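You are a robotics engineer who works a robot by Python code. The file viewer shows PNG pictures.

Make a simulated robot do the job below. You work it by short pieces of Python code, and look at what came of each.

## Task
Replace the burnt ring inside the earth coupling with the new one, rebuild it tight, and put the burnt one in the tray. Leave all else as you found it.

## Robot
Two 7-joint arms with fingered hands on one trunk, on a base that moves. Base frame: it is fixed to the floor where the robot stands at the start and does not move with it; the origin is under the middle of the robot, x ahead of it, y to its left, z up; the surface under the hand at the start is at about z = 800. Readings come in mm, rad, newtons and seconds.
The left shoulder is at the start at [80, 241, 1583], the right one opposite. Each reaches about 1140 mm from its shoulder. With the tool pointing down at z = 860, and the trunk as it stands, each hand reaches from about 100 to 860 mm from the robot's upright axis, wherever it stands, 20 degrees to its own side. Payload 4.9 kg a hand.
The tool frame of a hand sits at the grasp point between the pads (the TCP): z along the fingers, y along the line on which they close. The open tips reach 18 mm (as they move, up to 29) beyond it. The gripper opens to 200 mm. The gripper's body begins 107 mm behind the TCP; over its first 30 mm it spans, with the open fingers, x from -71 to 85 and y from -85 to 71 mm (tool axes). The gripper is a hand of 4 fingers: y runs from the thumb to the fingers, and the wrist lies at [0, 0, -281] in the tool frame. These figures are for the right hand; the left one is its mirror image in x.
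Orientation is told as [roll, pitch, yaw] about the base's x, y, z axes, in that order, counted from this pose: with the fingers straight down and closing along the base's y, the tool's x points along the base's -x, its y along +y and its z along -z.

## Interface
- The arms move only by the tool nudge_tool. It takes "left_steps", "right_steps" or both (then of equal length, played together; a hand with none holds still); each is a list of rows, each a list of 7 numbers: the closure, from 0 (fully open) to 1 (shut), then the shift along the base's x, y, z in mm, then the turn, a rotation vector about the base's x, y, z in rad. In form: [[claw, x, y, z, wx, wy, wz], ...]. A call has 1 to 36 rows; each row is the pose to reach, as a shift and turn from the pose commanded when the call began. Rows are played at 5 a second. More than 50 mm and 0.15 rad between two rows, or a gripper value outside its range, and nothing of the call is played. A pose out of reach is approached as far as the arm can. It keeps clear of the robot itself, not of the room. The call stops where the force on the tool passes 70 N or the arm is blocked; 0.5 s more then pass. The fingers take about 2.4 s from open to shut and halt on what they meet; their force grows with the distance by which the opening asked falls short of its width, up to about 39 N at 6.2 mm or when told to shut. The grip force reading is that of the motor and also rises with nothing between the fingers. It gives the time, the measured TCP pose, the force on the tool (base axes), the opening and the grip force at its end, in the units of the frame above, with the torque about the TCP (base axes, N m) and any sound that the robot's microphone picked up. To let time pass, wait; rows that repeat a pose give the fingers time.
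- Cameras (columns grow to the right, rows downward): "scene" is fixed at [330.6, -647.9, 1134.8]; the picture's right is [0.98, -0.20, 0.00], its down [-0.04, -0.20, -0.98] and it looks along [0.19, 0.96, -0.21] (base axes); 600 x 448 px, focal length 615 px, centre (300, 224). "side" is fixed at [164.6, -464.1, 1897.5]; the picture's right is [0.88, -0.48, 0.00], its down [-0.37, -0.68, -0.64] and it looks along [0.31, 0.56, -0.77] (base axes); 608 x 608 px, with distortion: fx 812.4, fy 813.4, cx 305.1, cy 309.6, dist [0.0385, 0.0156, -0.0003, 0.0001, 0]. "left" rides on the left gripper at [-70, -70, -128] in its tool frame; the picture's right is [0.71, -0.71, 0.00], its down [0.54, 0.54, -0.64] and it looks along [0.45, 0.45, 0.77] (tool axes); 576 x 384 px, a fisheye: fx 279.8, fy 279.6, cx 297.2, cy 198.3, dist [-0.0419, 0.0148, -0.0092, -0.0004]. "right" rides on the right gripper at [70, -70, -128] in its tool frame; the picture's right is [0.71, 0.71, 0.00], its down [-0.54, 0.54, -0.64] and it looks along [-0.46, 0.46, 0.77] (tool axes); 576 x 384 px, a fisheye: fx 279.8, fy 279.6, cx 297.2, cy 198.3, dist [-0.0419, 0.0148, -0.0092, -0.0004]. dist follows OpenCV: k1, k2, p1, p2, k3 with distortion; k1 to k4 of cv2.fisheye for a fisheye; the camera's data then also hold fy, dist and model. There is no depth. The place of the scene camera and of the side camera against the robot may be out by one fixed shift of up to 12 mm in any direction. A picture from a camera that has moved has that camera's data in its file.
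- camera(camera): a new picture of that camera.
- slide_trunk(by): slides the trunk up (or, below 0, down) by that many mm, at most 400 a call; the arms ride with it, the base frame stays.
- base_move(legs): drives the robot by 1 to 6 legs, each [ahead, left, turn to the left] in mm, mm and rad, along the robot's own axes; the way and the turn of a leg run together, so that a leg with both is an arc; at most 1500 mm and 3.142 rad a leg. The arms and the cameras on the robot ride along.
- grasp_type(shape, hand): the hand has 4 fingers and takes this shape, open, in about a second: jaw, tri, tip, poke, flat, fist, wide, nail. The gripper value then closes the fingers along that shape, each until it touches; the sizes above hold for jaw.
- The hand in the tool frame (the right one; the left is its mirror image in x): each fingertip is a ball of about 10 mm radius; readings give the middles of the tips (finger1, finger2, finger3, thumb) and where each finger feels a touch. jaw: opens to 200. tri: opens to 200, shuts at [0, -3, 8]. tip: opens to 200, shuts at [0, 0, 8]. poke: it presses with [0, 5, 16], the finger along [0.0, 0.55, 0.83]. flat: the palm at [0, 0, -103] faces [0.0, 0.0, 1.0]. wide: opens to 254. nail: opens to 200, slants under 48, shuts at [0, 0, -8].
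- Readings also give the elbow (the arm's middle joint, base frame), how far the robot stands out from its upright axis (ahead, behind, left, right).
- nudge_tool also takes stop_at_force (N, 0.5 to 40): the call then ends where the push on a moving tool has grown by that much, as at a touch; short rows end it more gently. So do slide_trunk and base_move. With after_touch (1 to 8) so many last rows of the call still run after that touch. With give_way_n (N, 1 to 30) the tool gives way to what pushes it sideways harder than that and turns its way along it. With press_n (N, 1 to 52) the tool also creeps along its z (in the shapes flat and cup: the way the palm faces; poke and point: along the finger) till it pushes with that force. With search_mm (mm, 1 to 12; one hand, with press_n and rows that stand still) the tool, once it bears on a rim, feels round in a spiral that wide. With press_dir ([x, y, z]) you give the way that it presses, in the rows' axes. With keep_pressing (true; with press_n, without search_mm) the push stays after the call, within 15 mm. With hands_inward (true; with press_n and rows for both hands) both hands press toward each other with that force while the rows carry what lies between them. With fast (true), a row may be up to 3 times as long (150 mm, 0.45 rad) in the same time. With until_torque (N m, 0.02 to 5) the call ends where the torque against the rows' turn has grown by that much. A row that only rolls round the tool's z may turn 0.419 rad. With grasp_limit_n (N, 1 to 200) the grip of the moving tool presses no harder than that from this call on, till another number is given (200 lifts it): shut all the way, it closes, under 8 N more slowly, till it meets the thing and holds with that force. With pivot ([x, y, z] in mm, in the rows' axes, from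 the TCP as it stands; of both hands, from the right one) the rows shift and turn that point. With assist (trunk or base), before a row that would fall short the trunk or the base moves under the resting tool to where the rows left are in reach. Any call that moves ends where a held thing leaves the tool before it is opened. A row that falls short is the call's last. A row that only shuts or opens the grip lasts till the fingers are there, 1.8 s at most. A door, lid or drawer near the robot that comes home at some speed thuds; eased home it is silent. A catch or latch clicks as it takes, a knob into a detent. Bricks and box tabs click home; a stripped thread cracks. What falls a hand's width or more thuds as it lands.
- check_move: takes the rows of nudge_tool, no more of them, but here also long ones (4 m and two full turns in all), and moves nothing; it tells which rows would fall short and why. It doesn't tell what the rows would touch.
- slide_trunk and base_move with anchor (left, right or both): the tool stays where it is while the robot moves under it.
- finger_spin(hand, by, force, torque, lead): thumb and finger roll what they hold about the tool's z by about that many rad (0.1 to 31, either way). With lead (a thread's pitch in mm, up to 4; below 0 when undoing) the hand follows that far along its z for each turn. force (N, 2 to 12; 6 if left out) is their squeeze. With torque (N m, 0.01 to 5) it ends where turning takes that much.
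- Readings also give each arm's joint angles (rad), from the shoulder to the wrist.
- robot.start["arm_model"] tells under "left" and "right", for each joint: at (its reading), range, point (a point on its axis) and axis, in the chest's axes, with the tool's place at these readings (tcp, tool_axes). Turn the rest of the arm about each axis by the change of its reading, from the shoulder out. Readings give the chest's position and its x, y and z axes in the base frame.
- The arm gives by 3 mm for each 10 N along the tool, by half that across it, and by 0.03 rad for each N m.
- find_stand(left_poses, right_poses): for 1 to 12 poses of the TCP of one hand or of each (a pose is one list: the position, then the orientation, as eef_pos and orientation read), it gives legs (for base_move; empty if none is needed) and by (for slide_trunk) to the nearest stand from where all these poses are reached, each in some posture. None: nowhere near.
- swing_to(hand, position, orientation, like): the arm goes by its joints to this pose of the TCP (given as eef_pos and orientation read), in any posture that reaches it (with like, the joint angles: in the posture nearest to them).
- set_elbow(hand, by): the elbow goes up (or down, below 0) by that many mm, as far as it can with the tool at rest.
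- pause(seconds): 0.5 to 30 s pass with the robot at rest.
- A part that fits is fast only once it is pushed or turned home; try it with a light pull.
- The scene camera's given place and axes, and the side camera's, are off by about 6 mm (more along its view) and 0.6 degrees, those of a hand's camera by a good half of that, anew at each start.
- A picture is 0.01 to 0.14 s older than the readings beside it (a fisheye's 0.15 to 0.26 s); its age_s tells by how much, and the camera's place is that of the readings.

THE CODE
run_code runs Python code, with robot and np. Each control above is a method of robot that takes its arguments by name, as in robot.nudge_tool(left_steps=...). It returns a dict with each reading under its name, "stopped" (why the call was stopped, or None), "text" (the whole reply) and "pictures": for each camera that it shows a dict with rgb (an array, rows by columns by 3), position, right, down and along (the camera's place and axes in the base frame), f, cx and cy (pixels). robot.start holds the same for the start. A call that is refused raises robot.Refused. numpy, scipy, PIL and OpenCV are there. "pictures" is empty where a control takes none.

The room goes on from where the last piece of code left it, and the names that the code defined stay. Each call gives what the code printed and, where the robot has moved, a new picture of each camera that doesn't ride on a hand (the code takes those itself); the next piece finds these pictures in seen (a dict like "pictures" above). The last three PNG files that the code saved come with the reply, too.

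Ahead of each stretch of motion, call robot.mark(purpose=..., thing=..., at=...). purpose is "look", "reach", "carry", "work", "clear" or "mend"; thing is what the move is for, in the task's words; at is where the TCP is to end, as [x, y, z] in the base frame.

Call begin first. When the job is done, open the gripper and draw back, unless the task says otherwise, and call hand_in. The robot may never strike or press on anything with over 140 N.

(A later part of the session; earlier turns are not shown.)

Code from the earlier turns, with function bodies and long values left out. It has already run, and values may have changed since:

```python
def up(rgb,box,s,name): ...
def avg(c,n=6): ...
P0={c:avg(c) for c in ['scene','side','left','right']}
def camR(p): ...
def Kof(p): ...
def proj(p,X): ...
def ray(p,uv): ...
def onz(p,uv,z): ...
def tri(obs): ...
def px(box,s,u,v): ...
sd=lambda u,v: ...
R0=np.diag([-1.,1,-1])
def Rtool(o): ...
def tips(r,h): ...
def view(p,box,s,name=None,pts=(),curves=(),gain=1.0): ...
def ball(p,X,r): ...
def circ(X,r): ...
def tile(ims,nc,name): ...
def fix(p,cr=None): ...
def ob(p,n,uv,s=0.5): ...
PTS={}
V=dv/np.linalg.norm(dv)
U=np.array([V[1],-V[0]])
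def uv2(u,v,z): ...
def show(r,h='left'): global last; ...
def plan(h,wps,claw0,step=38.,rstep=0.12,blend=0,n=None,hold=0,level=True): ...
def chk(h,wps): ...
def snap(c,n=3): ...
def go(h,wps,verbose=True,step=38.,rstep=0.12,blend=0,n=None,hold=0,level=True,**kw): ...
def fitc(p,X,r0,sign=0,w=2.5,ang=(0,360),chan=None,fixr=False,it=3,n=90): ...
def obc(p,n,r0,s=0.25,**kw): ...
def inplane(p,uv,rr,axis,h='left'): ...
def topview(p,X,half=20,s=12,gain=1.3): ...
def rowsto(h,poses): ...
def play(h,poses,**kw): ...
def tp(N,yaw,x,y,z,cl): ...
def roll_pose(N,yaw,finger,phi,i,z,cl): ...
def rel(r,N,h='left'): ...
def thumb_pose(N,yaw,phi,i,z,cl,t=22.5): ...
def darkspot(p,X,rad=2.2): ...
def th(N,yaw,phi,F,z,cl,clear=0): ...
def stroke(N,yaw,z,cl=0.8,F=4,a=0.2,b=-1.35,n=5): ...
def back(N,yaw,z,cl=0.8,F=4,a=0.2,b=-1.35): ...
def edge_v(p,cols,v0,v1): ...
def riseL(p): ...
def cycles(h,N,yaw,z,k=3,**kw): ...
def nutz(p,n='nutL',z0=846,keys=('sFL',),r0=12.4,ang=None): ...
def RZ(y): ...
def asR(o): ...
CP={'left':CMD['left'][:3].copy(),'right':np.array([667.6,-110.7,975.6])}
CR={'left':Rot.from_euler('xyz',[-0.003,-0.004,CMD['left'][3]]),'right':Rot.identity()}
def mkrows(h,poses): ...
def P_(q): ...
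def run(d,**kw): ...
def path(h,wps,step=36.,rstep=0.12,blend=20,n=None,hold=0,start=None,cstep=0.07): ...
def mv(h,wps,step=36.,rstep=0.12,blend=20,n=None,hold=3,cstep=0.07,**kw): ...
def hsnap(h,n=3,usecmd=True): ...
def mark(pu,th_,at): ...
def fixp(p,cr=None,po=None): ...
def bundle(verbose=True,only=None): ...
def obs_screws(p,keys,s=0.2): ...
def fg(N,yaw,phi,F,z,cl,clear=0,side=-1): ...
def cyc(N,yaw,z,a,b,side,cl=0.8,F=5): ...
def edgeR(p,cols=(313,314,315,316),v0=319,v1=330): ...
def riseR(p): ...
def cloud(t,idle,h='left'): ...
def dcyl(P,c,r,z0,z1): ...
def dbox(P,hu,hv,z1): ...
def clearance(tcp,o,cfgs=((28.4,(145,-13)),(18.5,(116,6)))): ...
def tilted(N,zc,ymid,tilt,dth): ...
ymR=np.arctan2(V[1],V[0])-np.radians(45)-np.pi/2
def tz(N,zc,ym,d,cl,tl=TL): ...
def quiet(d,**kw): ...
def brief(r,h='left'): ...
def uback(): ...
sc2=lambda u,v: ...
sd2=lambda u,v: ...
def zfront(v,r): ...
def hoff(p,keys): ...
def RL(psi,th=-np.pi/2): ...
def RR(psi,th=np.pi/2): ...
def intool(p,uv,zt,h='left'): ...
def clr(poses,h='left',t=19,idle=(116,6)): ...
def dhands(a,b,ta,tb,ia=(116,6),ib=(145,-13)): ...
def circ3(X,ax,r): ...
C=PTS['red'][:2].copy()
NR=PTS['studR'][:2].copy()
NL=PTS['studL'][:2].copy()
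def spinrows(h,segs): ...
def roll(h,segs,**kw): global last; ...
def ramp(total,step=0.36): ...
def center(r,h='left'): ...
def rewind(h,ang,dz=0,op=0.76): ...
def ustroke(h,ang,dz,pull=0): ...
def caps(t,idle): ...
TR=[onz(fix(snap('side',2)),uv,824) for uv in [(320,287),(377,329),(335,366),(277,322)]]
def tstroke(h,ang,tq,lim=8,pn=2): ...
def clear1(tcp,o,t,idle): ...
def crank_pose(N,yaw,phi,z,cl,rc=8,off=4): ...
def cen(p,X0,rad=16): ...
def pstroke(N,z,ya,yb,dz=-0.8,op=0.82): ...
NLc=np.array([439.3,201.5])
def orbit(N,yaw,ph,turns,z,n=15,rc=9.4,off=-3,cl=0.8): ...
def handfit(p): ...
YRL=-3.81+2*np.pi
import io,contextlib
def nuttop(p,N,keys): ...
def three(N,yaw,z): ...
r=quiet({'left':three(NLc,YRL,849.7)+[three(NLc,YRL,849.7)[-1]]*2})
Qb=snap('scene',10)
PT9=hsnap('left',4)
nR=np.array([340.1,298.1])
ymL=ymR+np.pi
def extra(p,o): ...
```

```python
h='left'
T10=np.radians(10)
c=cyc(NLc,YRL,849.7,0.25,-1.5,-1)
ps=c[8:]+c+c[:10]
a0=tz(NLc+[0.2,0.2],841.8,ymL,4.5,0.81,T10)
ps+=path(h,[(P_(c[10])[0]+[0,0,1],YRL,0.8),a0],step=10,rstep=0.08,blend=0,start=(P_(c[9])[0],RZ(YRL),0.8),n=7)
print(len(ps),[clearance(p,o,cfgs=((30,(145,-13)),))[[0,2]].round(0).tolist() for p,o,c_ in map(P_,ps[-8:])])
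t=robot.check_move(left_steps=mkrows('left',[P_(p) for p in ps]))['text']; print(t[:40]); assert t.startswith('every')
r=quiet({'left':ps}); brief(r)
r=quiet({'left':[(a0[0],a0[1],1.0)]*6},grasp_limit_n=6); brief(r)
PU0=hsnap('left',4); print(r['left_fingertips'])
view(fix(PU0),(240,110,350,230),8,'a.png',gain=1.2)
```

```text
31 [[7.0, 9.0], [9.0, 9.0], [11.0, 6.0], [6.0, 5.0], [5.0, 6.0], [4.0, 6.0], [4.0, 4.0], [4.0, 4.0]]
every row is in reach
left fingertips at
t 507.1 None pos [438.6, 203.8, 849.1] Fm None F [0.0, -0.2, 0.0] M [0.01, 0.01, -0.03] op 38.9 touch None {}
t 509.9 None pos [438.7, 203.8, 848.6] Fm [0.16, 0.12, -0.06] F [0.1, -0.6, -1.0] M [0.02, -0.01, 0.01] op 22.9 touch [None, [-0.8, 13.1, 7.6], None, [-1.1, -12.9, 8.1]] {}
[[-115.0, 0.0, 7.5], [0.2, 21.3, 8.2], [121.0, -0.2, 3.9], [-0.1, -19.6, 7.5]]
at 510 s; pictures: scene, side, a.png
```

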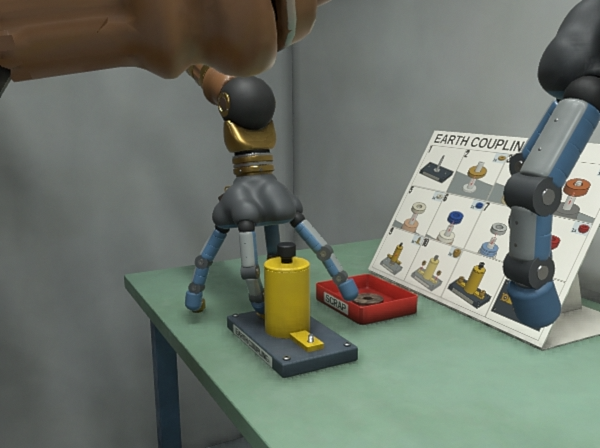

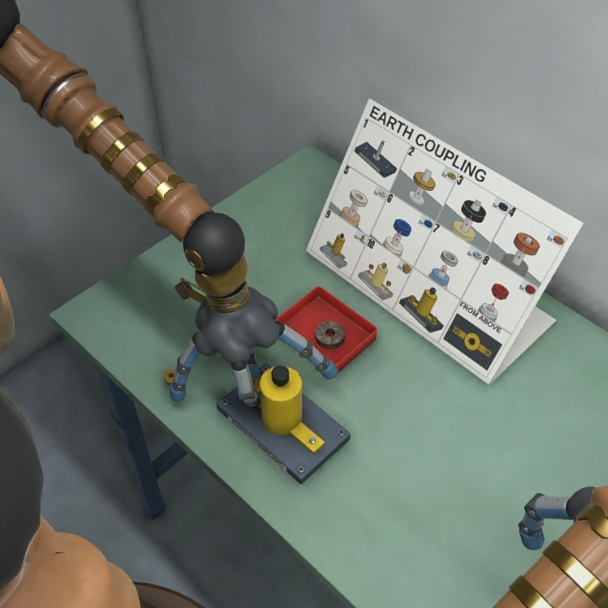

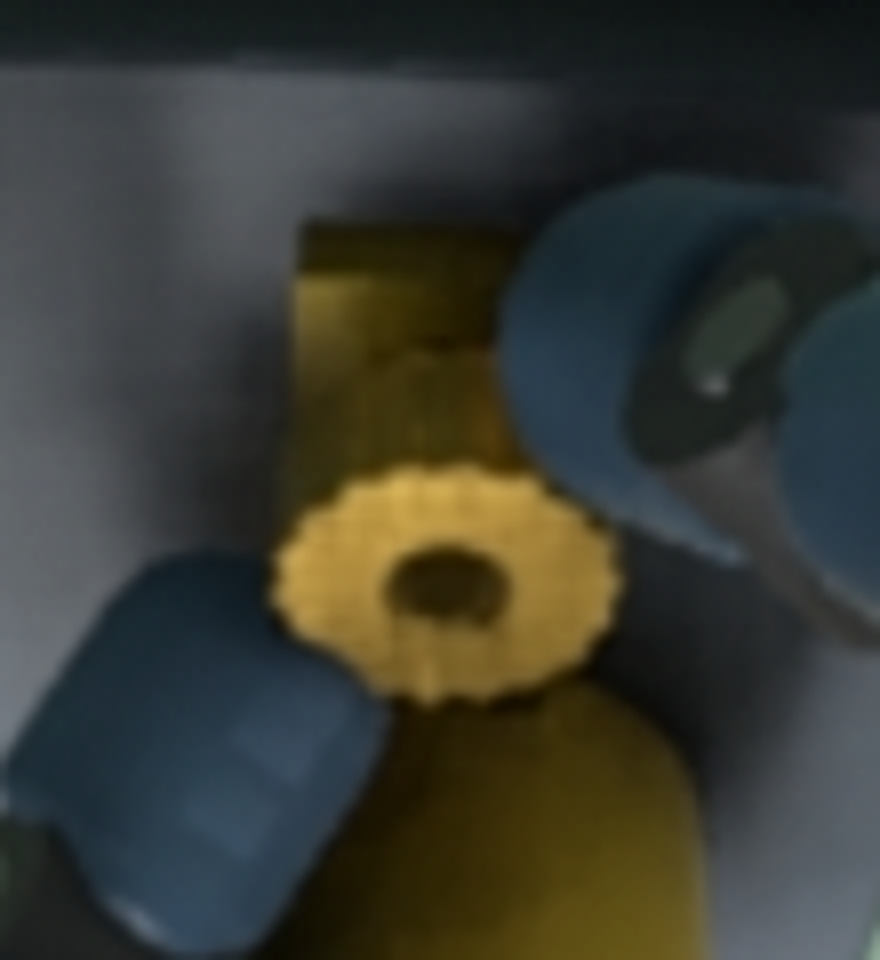

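```python
h='left'
Np=NLc+[0.2,0.2]
ps=[tz(Np,841.8,ymL,4.5,1.0,T10)]*2+[tz(Np,841.8,ymL,d,1.0,T10) for d in np.linspace(2.5,-14,8)]+[tz(Np,841.8,ymL,-14,1.0,T10)]*2
r=quiet({'left':ps},grasp_limit_n=18,until_torque=0.2); brief(r); print(r['left_fingertips'],r['left_orientation'],r['left_finger_force'], CR[h].as_euler('xyz'))
PU1=hsnap('left',4)
tile([view(fix(p),(255,140,335,210),10,gain=1.4) for p in (PU0,PU1)],2,'a.png')
```

```text
t 513.2 None pos [440.0, 204.3, 847.7] Fm [-1.03, 2.94, 0.04] F [-1.2, 2.8, -0.3] M [0.07, -0.01, 0.13] op 21.6 touch [None, [1.5, 12.9, 7.5], None, [-0.6, -12.2, 7.9]] {}
[[-115.5, 0.4, 6.2], [1.0, 20.0, 7.9], [115.6, -0.2, 6.7], [0.3, -19.0, 7.3]] [0.131, 0.122, 2.405] 18.3 [0.12 0.12 2.41]
at 513 s; pictures: scene, side, a.png
```

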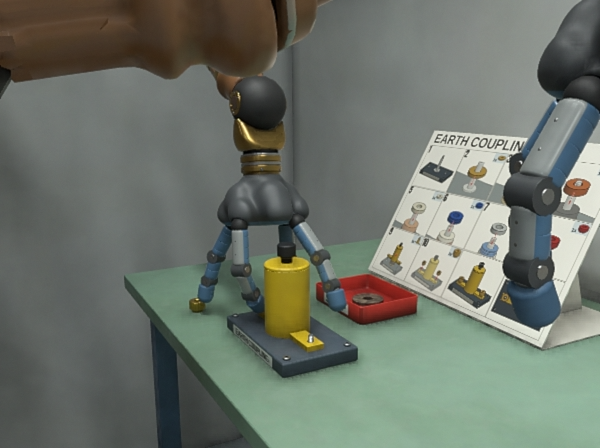

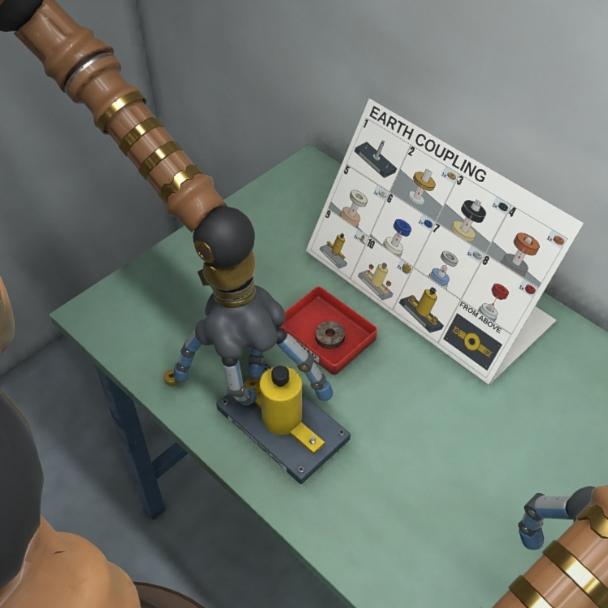

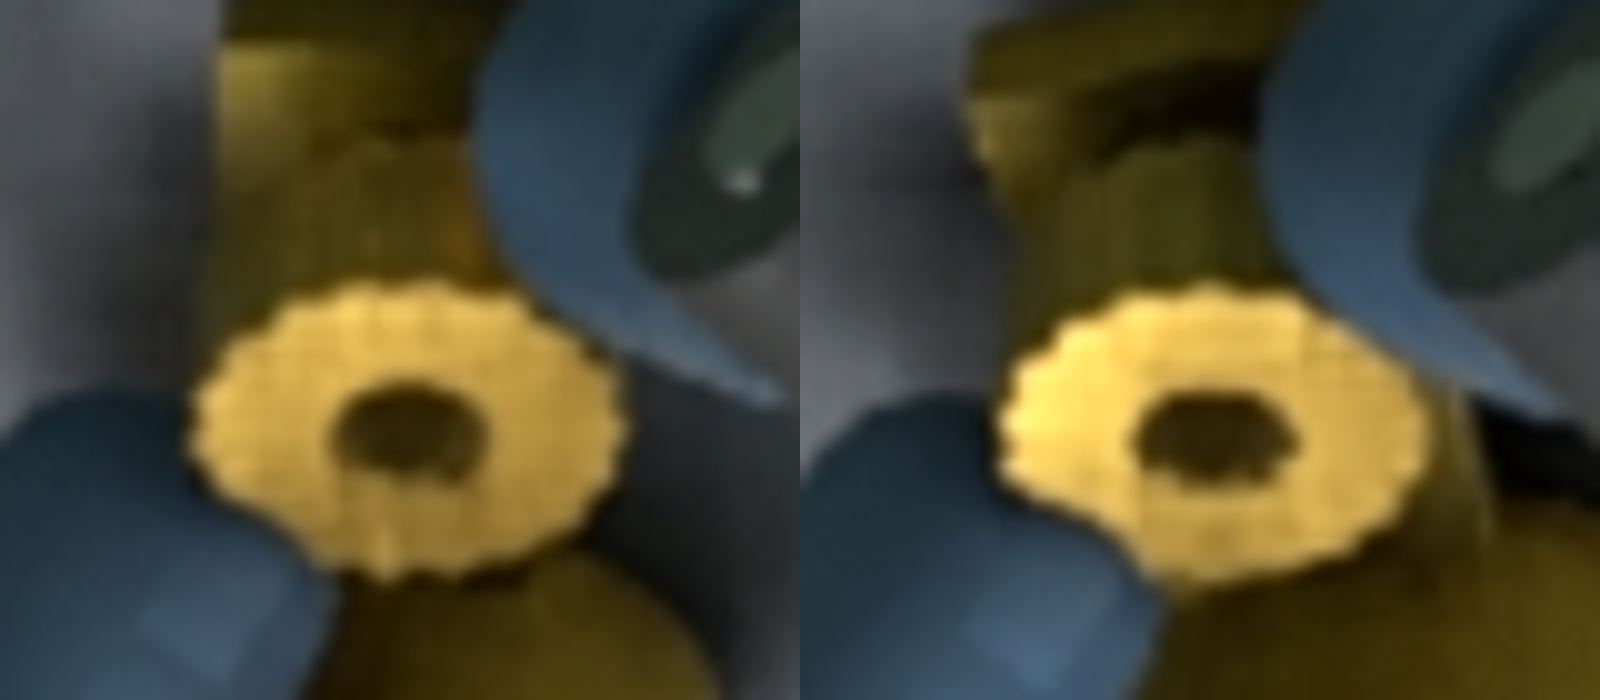

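```python
h='left'
Np=Np+[-0.3,0.8]
def tstrokeN(Np,ym,zc=841.8,tq=0.2,a=4.5,b=-14):
    ps=[tz(Np,zc,ym,b,0.82,T10)]*2+[tz(Np,zc,ym,d,0.82,T10) for d in (b+5,b+12,a)]+[tz(Np,zc,ym,a,1.0,T10)]*4
    r=quiet({'left':ps},grasp_limit_n=18); brief(r); p0=hsnap('left',4)
    ps=[tz(Np,zc,ym,d,1.0,T10) for d in np.linspace(a-2,b,8)]+[tz(Np,zc,ym,b,1.0,T10)]*2
    r=quiet({'left':ps},until_torque=tq); brief(r); print(r['left_fingertips'],r['left_orientation'],r['left_finger_force'], CR['left'].as_euler('xyz'))
    return p0,hsnap('left',4)
PU2,PU3=tstrokeN(Np,ymL)
tile([view(fix(p),(255,140,335,210),10,gain=1.4) for p in (PU2,PU3)],2,'a.png')
```

```text
t 517.5 None pos [438.1, 203.4, 848.4] Fm [0.13, 0.47, -0.11] F [-0.2, 1.0, 1.1] M [0.03, 0.02, -0.01] op 21.5 touch [None, [2.2, 13.9, 6.8], None, [-0.4, -11.8, 9.0]] {}
t 520.1 None pos [440.0, 204.3, 848.7] Fm [-0.38, 1.77, 0.13] F [0.2, 2.2, 0.8] M [0.09, 0.0, 0.14] op 20.7 touch [None, [2.3, 13.7, 6.7], None, [0.2, -11.4, 7.9]] {}
[[-114.7, -0.2, 5.7], [2.8, 20.4, 8.3], [114.5, -0.2, 5.8], [0.2, -17.9, 7.9]] [0.123, 0.118, 2.407] 18.1 [0.12 0.12 2.41]
at 520 s; pictures: scene, side, a.png
```

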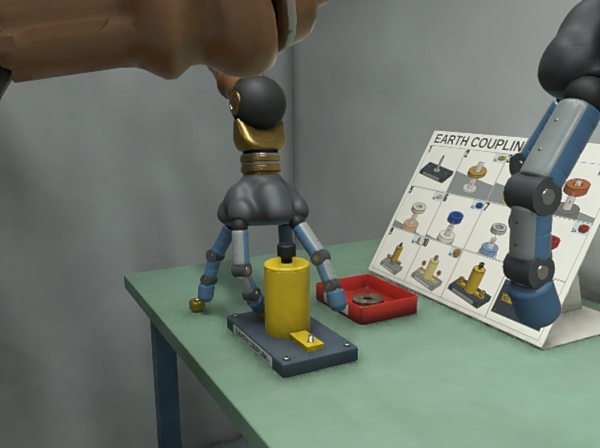

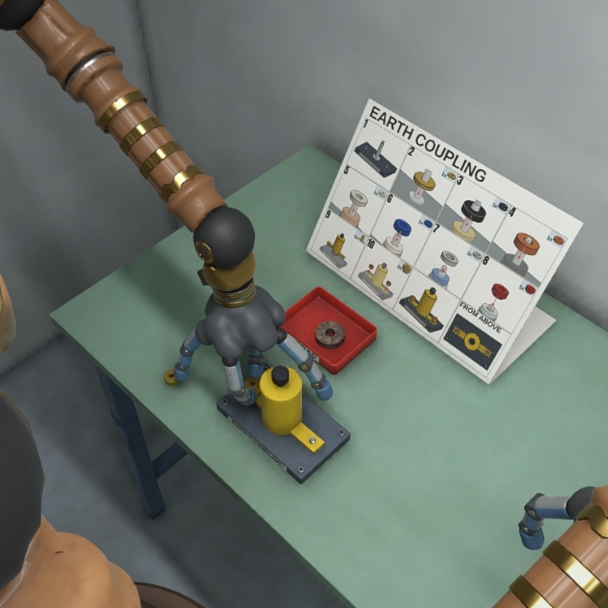

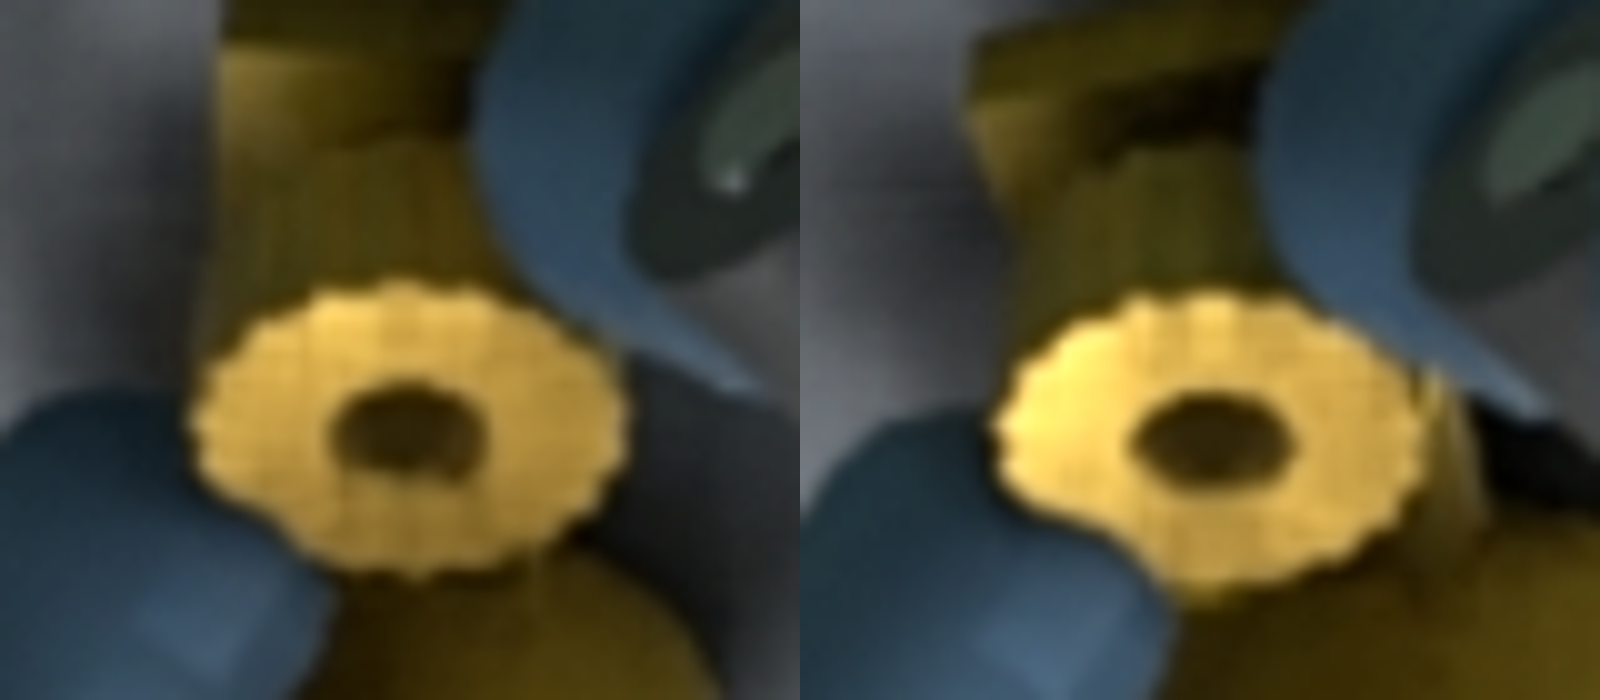

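```python
h='left'
def tstrokeN(Np,ym,zc=841.8,tq=0.2,a=4.5,b=-14,lim=18,first=False):
    ps=[] if first else [tz(Np,zc,ym,b,0.82,T10)]*2+[tz(Np,zc,ym,d,0.82,T10) for d in (b+5,b+12,a)]
    ps+=[tz(Np,zc,ym,a,1.0,T10)]*4
    r=quiet({'left':ps},grasp_limit_n=lim); brief(r); p0=hsnap('left',4)
    ps=[tz(Np,zc,ym,d,1.0,T10) for d in np.linspace(a-2,b,8)]+[tz(Np,zc,ym,b,1.0,T10)]*2
    r=quiet({'left':ps},until_torque=tq); brief(r); print(r['left_fingertips'],r['left_orientation'],r['left_finger_force'], CR['left'].as_euler('xyz'))
    return p0,hsnap('left',4)
PU4,PU5=tstrokeN(Np,ymL,zc=841.5,tq=0.25,lim=34)
tile([view(fix(p),(255,140,335,210),10,gain=1.4) for p in (PU2,PU3,PU4,PU5)],2,'a.png')
```

```text
t 524.4 None pos [440.0, 203.8, 848.3] Fm [-0.55, -0.71, 0.17] F [-0.6, -0.5, -0.7] M [0.03, 0.0, -0.04] op 24.5 touch [None, [1.4, 13.6, 6.3], None, [0.0, -12.5, 7.1]] {}
t 526.7 None pos [439.1, 204.6, 847.4] Fm [-1.92, 2.14, 0.01] F [-1.3, 1.3, 0.8] M [0.14, -0.05, 0.13] op 24.5 touch [None, [4.7, 14.4, 5.8], None, [0.0, -11.2, 7.1]] {}
[[-122.4, 0.0, 4.1], [5.4, 19.9, 7.4], [114.8, -0.1, 6.0], [-0.4, -17.2, 5.7]] [0.128, 0.123, 2.4] 33.6 [0.12 0.12 2.41]
at 527 s; pictures: scene, side, a.png
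```

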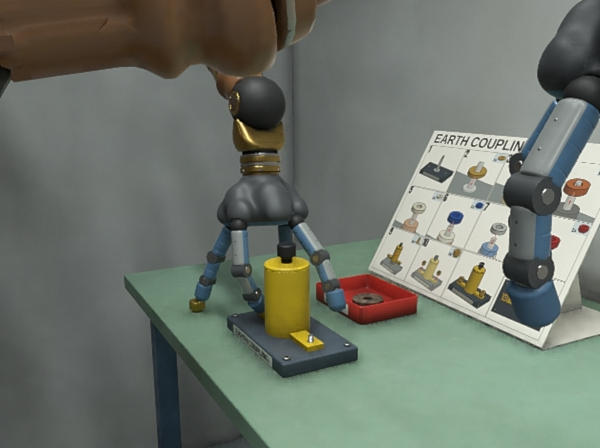

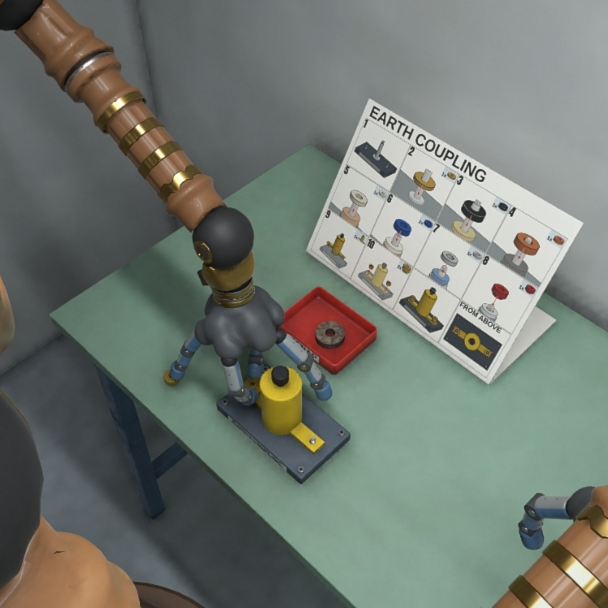

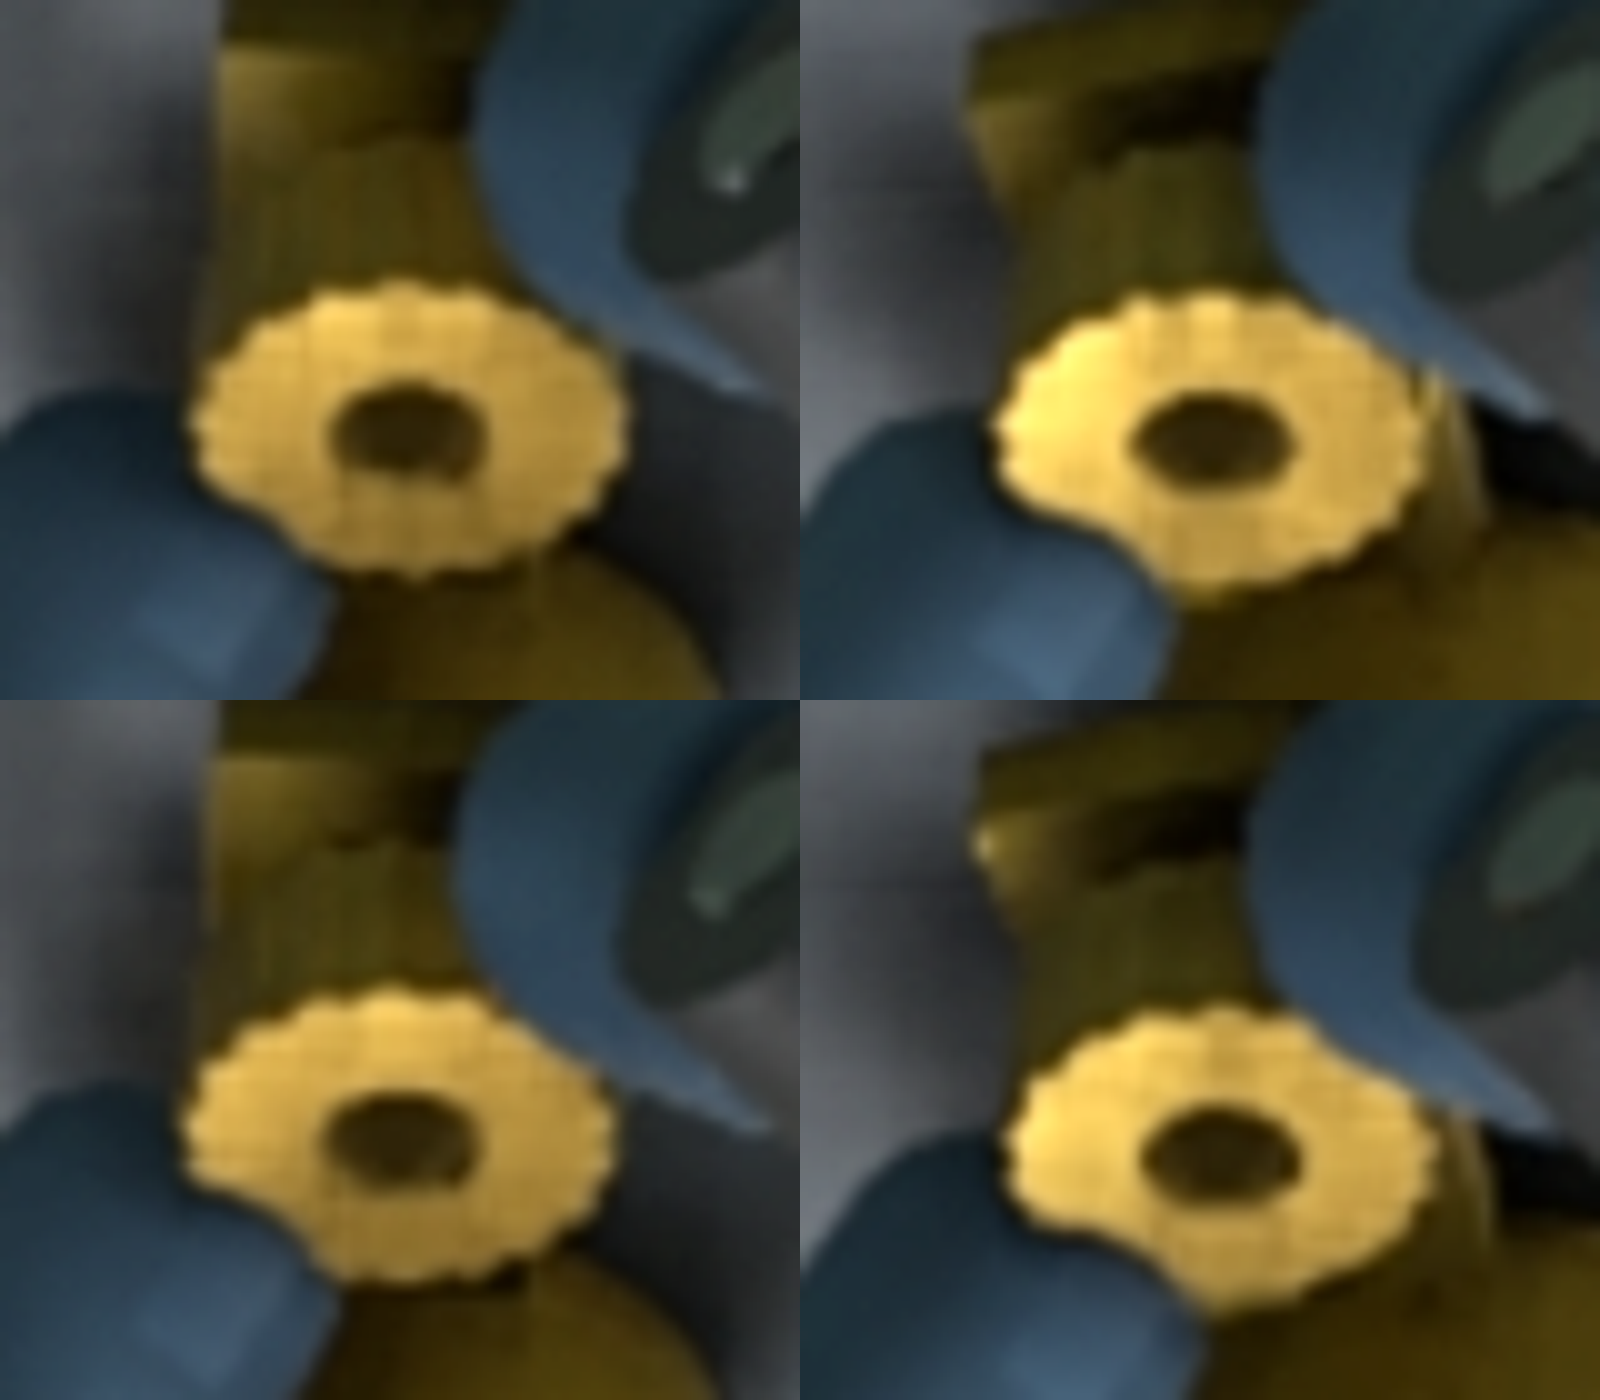

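```python
h='left'
def clr2(p,o,c,sq=False):
    t=(1-c)*100+10 if c<0.9 else 19.5; idle=(145,-13) if c<0.9 else (117,6)
    P,rad=cloud(t,idle); P=p+P@(asR(o).as_matrix()@R0).T
    tr=np.min([ (np.linalg.norm(P-(a+f*(b-a)),axis=1)-rad).min() for a,b in zip(TR,TR[1:]+TR[:1]) for f in np.linspace(0,1,20)])
    return np.array([(d-rad).min() for d in (dcyl(P,C,30.5,820,914.5),dcyl(P,C,12,914,940.5),dcyl(P,NL,12.4,820,845.5),dbox(P,54,94,820),dcyl(P,nR,12.4,800,818))]+[tr]).round(0).astype(int)
YP=-2.55+2*np.pi
a=tz(Np,841.5,ymL,-14,0.81,T10); b=tz(Np,843,ymL,-11,0.81,T10)
ps=[a,a,b]
w1=tz(Np+2*V,872,ymL,-6,0.8,np.radians(7))
ps+=path(h,[w1,(np.r_[NL+55*V-12*U,892],YRL+0.25,0.8),(np.r_[nR+[14,-6],880],YP-0.15,0.79),(np.r_[nR,846],YP,0.79)],step=22,rstep=0.13,blend=14,start=b,hold=3)
for q in map(P_,ps): print(q[0].round(0),clr2(*q))
print(robot.check_move(left_steps=mkrows('left',[P_(p) for p in ps]))['text'])
print(clr2(np.r_[nR,820],YP,0.8),clr2(np.r_[nR,820],YP,1))
```

```text
[439. 204. 849.] [13 23  4  6 15 76]
[439. 204. 849.] [13 23  4  6 15 76]
[439. 204. 851.] [14 26  4  8 16 78]
[439. 204. 856.] [14 27  5 13 22 81]
[439. 205. 871.] [13 33 12 29 41 86]
[433. 216. 883.] [22 40 23 41 59 82]
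[423. 233. 887.] [36 49 28 49 72 75]
[414. 250. 891.] [48 62 38 52 86 74]
[405. 257. 890.] [51 66 42 52 78 71]
[397. 263. 889.] [53 68 46 51 69 69]
[389. 268. 887.] [55 71 50 51 60 67]
[380. 274. 885.] [58 75 55 52 54 65]
[372. 280. 884.] [62 79 59 54 49 65]
[364. 285. 882.] [67 85 62 57 45 71]
[356. 291. 880.] [73 91 66 61 43 84]
[348. 295. 865.] [79 98 65 54 29 90]
[342. 297. 851.] [ 84 104  64  47  18  97]
[340. 298. 846.] [ 86 107  62  45  16 100]
[340. 298. 846.] [ 86 107  62  45  16 100]
[340. 298. 846.] [ 86 107  62  45  16 100]
[340. 298. 846.] [ 86 107  62  45  16 100]
every row is in reach
left fingertips at the last pose, as now bent (base frame): [[238.0, 232.0, 842.0], [356.0, 285.0, 839.0], [437.0, 362.0, 839.0], [331.0, 313.0, 839.0]]
[ 87 114  51  34   6  95] [ 95 118  58  43  -4 105]
at 527 s; pictures: scene, side
```

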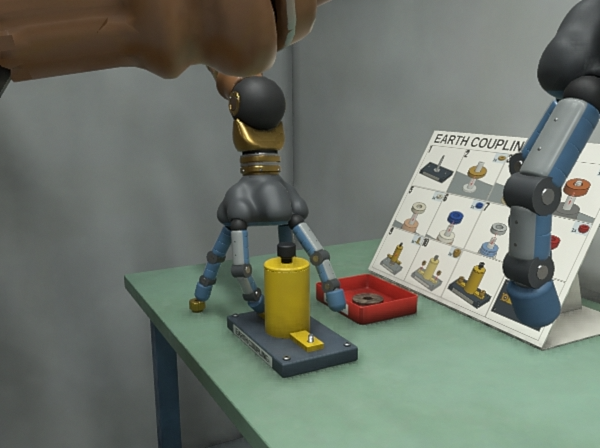

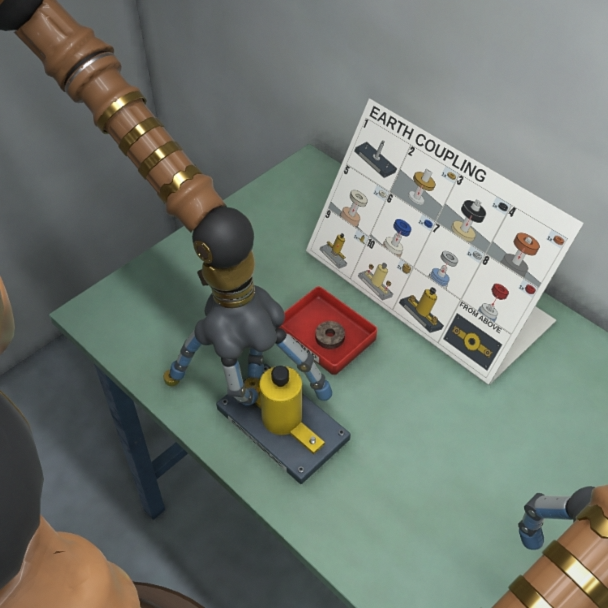

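```python
mark('reach','thumb nut of the right stud',[*nR,820])
r=run({'left':ps})
PV=hsnap('left',4); QV=snap('scene',10)
X,rr,e,n=fitc(PV,[*nR,817.8],12.2,w=3,chan=[1,0,-1]); print(X,rr,e,n)
X2,rr2,e2,n2=fitc(PV,[*X[:2],817.8],4.5,w=2); print(X2,rr2,e2,n2)
uv=proj(fix(PV),X)[0]
view(fix(PV),(uv[0]-50,uv[1]-40,uv[0]+50,uv[1]+40),9,'a.png',curves=[circ(X,rr),circ(X2,rr2)],pts=[[*nR,817.8]])
riseL(QV)
tile([view(fix(p),(245,280,280,320),16,gain=1.4) for p in (QV,P0['scene'])],2,'b.png')
```

```text
t 531.9 stopped None
 pos [340.4, 297.7, 845.2] ori [0.007, -0.004, -2.56] F [0.0, -0.1, 0.0] M [0.02, 0.01, -0.01]
 open 42.3 grip 0.1 tips [[-145.4, 0.6, -12.7], [0.3, 30.0, 7.6], [146.5, 0.2, -13.4], [-0.1, -30.5, 9.0]]
   left_mean force : [0.13, 0.19, -0.3]
   right_mean force : [-0.09, -0.04, 0.14]
   left joints allow a turn about the tool's z of : [3.142, -3.316]
 cmd [340.1 298.1 846. ] [ 0.    0.   -2.55] err [ 0.3 -0.4 -0.8] j [1.613, 0.953, -2.494, 2.026, 0.55, -1.23, -0.073]
[337.63 297.44 817.8 ] 12.438898077318148 0.11731224216751102 90
[337.51 297.2  817.8 ] 4.567859468833744 0.12576049927561828 90
rise [ 0.14 -0.17 -0.07 -0.13] -0.05587992971516266
at 532 s; pictures: scene, side, a.png, b.png
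```

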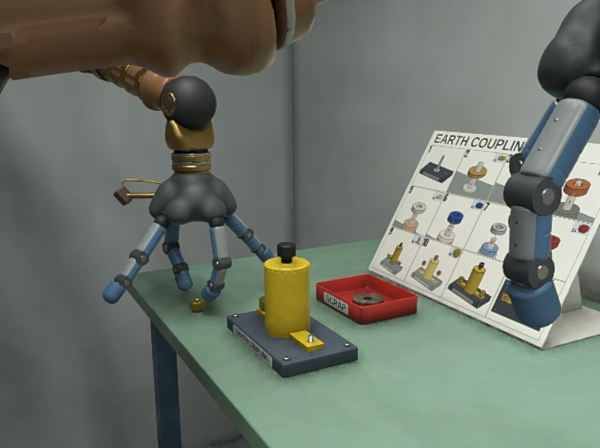

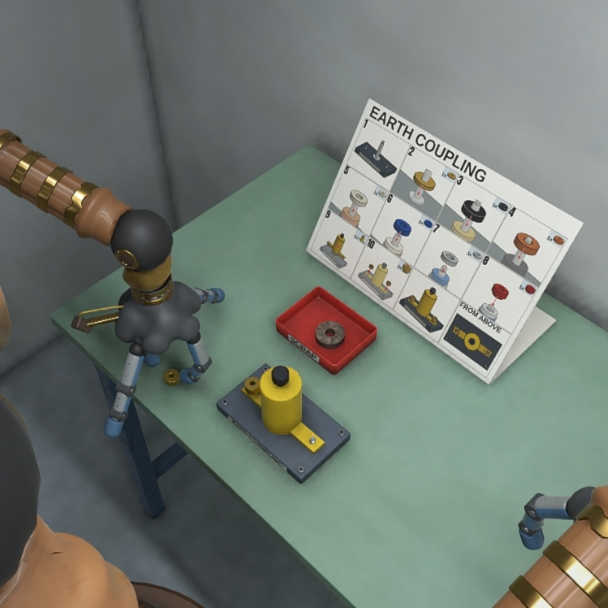

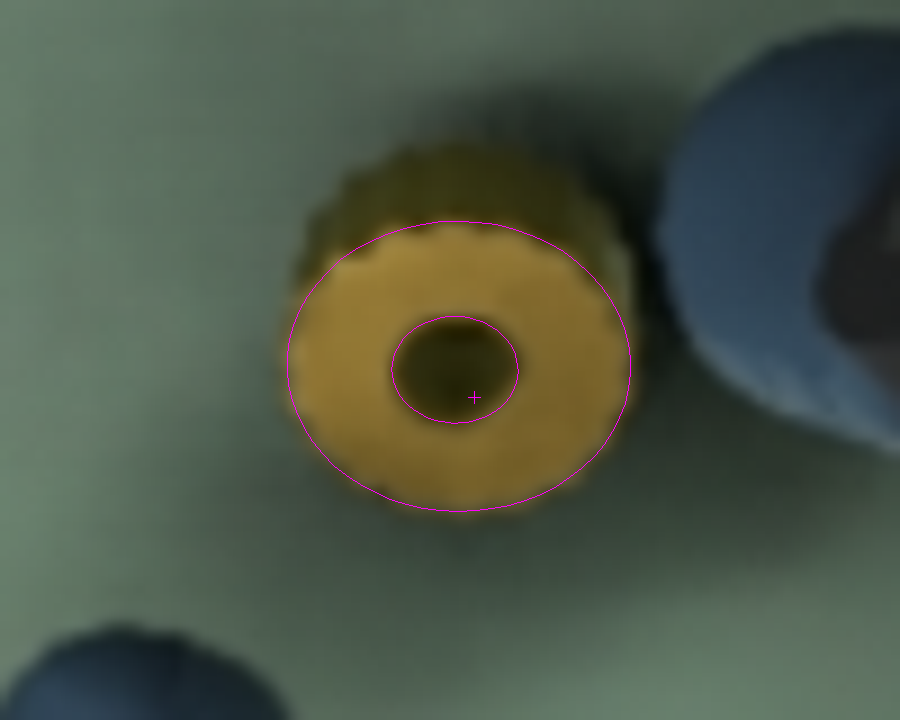

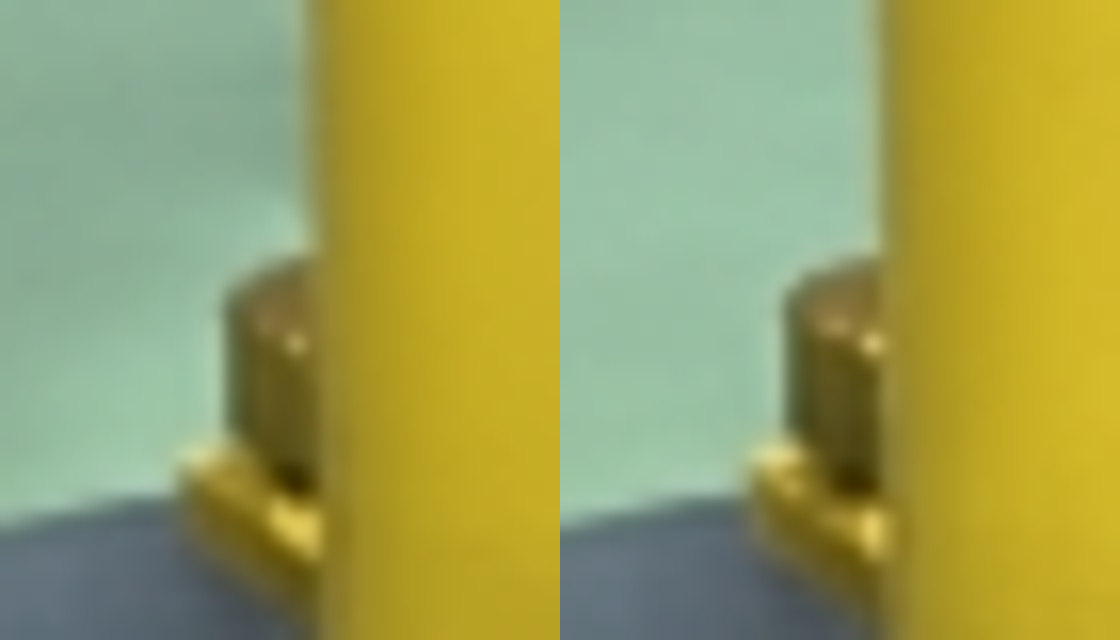

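```python
h='left'
g=np.array([338.8,297.1])
ps=[(np.r_[g,z],YP,c) for z,c in ((840,0.79),(830,0.79),(823.5,0.80),(821,0.80),(820.6,0.80))]
r=quiet({'left':ps},stop_at_force=5); brief(r)
r=run({'left':[(CP[h].copy(),YP,1.0)]*8},grasp_limit_n=5)
PV2=hsnap('left',4)
X,rr,e,n=fitc(PV2,[*g,817.8],4.6,w=2); print(X,rr,e,n, intool(PV2,proj(fix(PV2),X)[0],2.0))
view(fix(PV2),(240,130,350,230),8,'a.png',curves=[circ(X,rr),circ(X,12.4)],gain=1.2)
YNR=-0.52
tg=np.r_[NR,862.]
z0=CP[h][2]
ps=[(np.r_[g,z0],YP,1.0),(np.r_[g,823.5],YP,1.0),(np.r_[g,831],YP,1.0)]
ps+=path(h,[(np.r_[g,875],YP+0.15,1.0),(np.array([352,255,962.]),YP+0.6,1.0),(np.array([410,160,982.]),YP+1.3,1.0),(np.r_[NR-8*V,980],YNR-0.06,1.0),(np.r_[NR-8*V,890],YNR-0.04,1.0),(tg,YNR,1.0)],step=32,rstep=0.135,blend=22,hold=4,start=(np.r_[g,831],RZ(YP),1.0))
print(len(ps)); t=robot.check_move(left_steps=mkrows('left',[P_(p) for p in ps]))['text']; print(t)
print([clr2(*q)[:4].tolist() for q in map(P_,ps)])
```

```text
t 533.7 None pos [338.4, 296.8, 821.2] Fm None F [-0.1, 0.1, -0.4] M [0.01, -0.03, -0.01] op 40.3 touch None {}
t 536.1 stopped None
 pos [338.3, 296.9, 821.1] ori [0.007, -0.004, -2.56] F [-0.1, -0.2, 0.5] M [-0.01, -0.01, -0.02]
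 open 22.2 grip 5.0 tips [[-120.6, -0.2, 3.0], [0.1, 20.0, 7.9], [127.1, -0.1, 0.2], [-0.4, -20.9, 8.3]]
   left_mean force : [-0.04, -0.13, 0.05]
   left_touch : [None, [1.4, 13.4, 8.2], None, [-1.2, -13.1, 7.5]]
   right_mean force : [0.17, -0.13, 0.02]
   left joints allow a turn about the tool's z of : [3.142, -3.316]
 cmd [338.8 297.1 820.6] [ 0.    0.   -2.55] err [-0.5 -0.2  0.5] j [1.606, 0.929, -2.512, 1.963, 0.534, -1.187, -0.079]
[337.33 297.5  817.8 ] 4.691217226436108 0.08312221273638043 90 [-1.37 -1.85  2.  ]
28
every row is in reach
left fingertips at the last pose, as now bent (base frame): [[583.0, 15.0, 859.0], [488.0, 94.0, 854.0], [369.0, 141.0, 860.0], [468.0, 58.0, 853.0]]
[[95, 118, 59, 42], [95, 118, 60, 44], [95, 118, 63, 46], [95, 117, 66, 50], [95, 114, 79, 64], [91, 108, 85, 80], [90, 99, 94, 93], [95, 98, 107, 110], [94, 100, 116, 126], [83, 85, 112, 128], [71, 71, 110, 131], [60, 59, 111, 135], [52, 46, 114, 138], [49, 33, 119, 142], [48, 23, 122, 142], [47, 21, 127, 142], [47, 22, 129, 141], [47, 30, 130, 141], [52, 44, 136, 139], [34, 38, 118, 115], [18, 33, 96, 84], [14, 31, 79, 52], [8, 26, 71, 30], [6, 25, 70, 22], [6, 25, 70, 22], [6, 25, 70, 22], [6, 25, 70, 22], [6, 25, 70, 22]]
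at 536 s; pictures: scene, side, a.png
```

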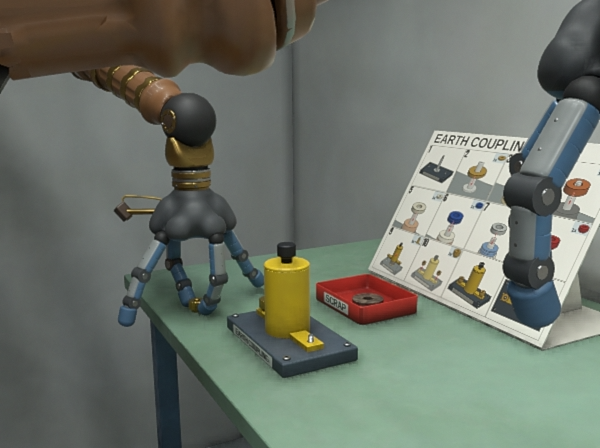

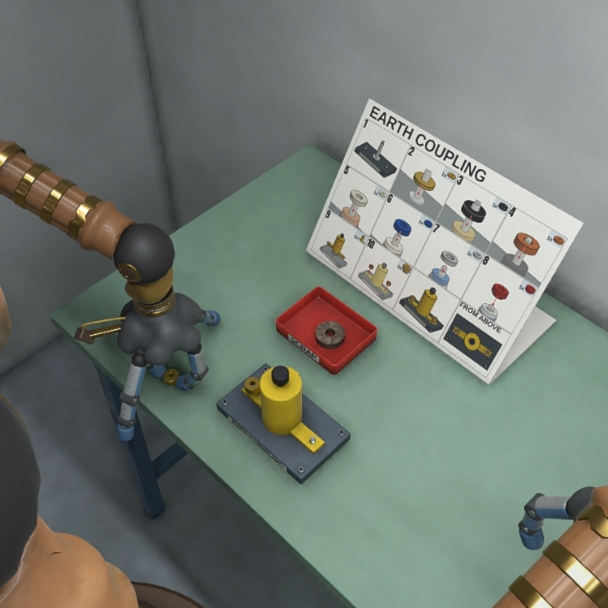

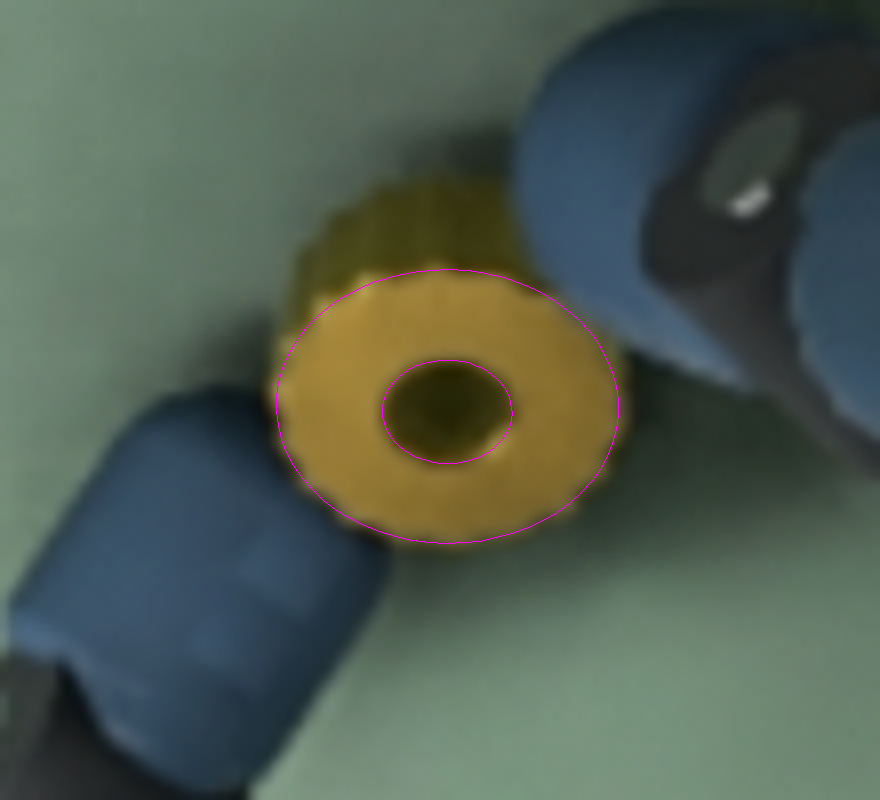

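```python
mark('carry','thumb nut of the right stud',[*NR,852])
r=run({'left':ps},grasp_limit_n=9)
PV3=hsnap('left',4); QV3=snap('scene',8)
view(fix(PV3),(0,0,576,384),2,'c.png',pts=[PTS[k] for k in ('sFL','sFR','sNL','sNR')])
o=hoff(PV3,['sNR','sFR']); print(o)
for zt in (858.5,859,859.5):
    X,rr,e,n=fitc(PV3,[*NR,zt],4.6,w=2); print(zt,X[:2]+o-NR,rr, intool(PV3,proj(fix(PV3),X)[0],2.0))
    X,rr,e,n=fitc(PV3,[*NR,zt],12.4,w=1.5,chan=[1,1,-1]); print(zt,X[:2]+o-NR,rr)
view(fix(PV3),(240,110,350,230),8,'a.png',curves=[circ(X,rr),circ([*NR,827.3],5),circ([*NR,836.7],3)],gain=1.2)
view(fix(QV3),(280,290,345,360),14,'b.png',curves=[circ([*NR,859],12.4),circ([*NR,845.7],12.4)])
```

```text
t 542.6 stopped None
 pos [478.7, 75.2, 860.1] ori [0.009, 0.001, -0.532] F [-0.8, 0.4, -0.4] M [0.05, -0.01, 0.01]
 open 21.2 grip 9.5 tips [[-116.1, -0.5, 6.7], [0.1, 20.0, 7.9], [121.4, -0.1, 4.1], [-0.1, -20.1, 6.9]]
   left_mean force : [0.1, -0.12, -0.55]
   left_touch : [None, [1.5, 13.0, 8.6], None, [-1.4, -12.6, 8.7]]
   right_mean force : [0.11, 0.0, 0.12]
   left joints allow a turn about the tool's z of : [5.934, -1.396]
 cmd [477.79  75.84 862.  ] [ 0.    0.   -0.52] err [ 0.91 -0.64 -1.9 ] j [1.285, 0.267, -1.936, 1.759, 0.239, -1.66, 1.723]
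[('sNR', [0.24, -0.75], -67), ('sFR', [0.33, -0.62], -52)]
[-0.29  0.68]
858.5 [-0.24  0.09] 4.754686150987407 [-1.26 -1.91  2.  ]
858.5 [ 0.62 -0.29] 12.753109035982328
859 [-0.1 -0.1] 4.861469037133909 [-1.22 -1.73  2.  ]
859 [ 0.71 -0.62] 12.713594573051799
859.5 [-0.   -0.46] 4.850085738107986 [-1.22 -1.72  2.  ]
859.5 [ 0.79 -0.99] 12.665247705273927
at 543 s; pictures: scene, side, c.png, a.png, b.png
```

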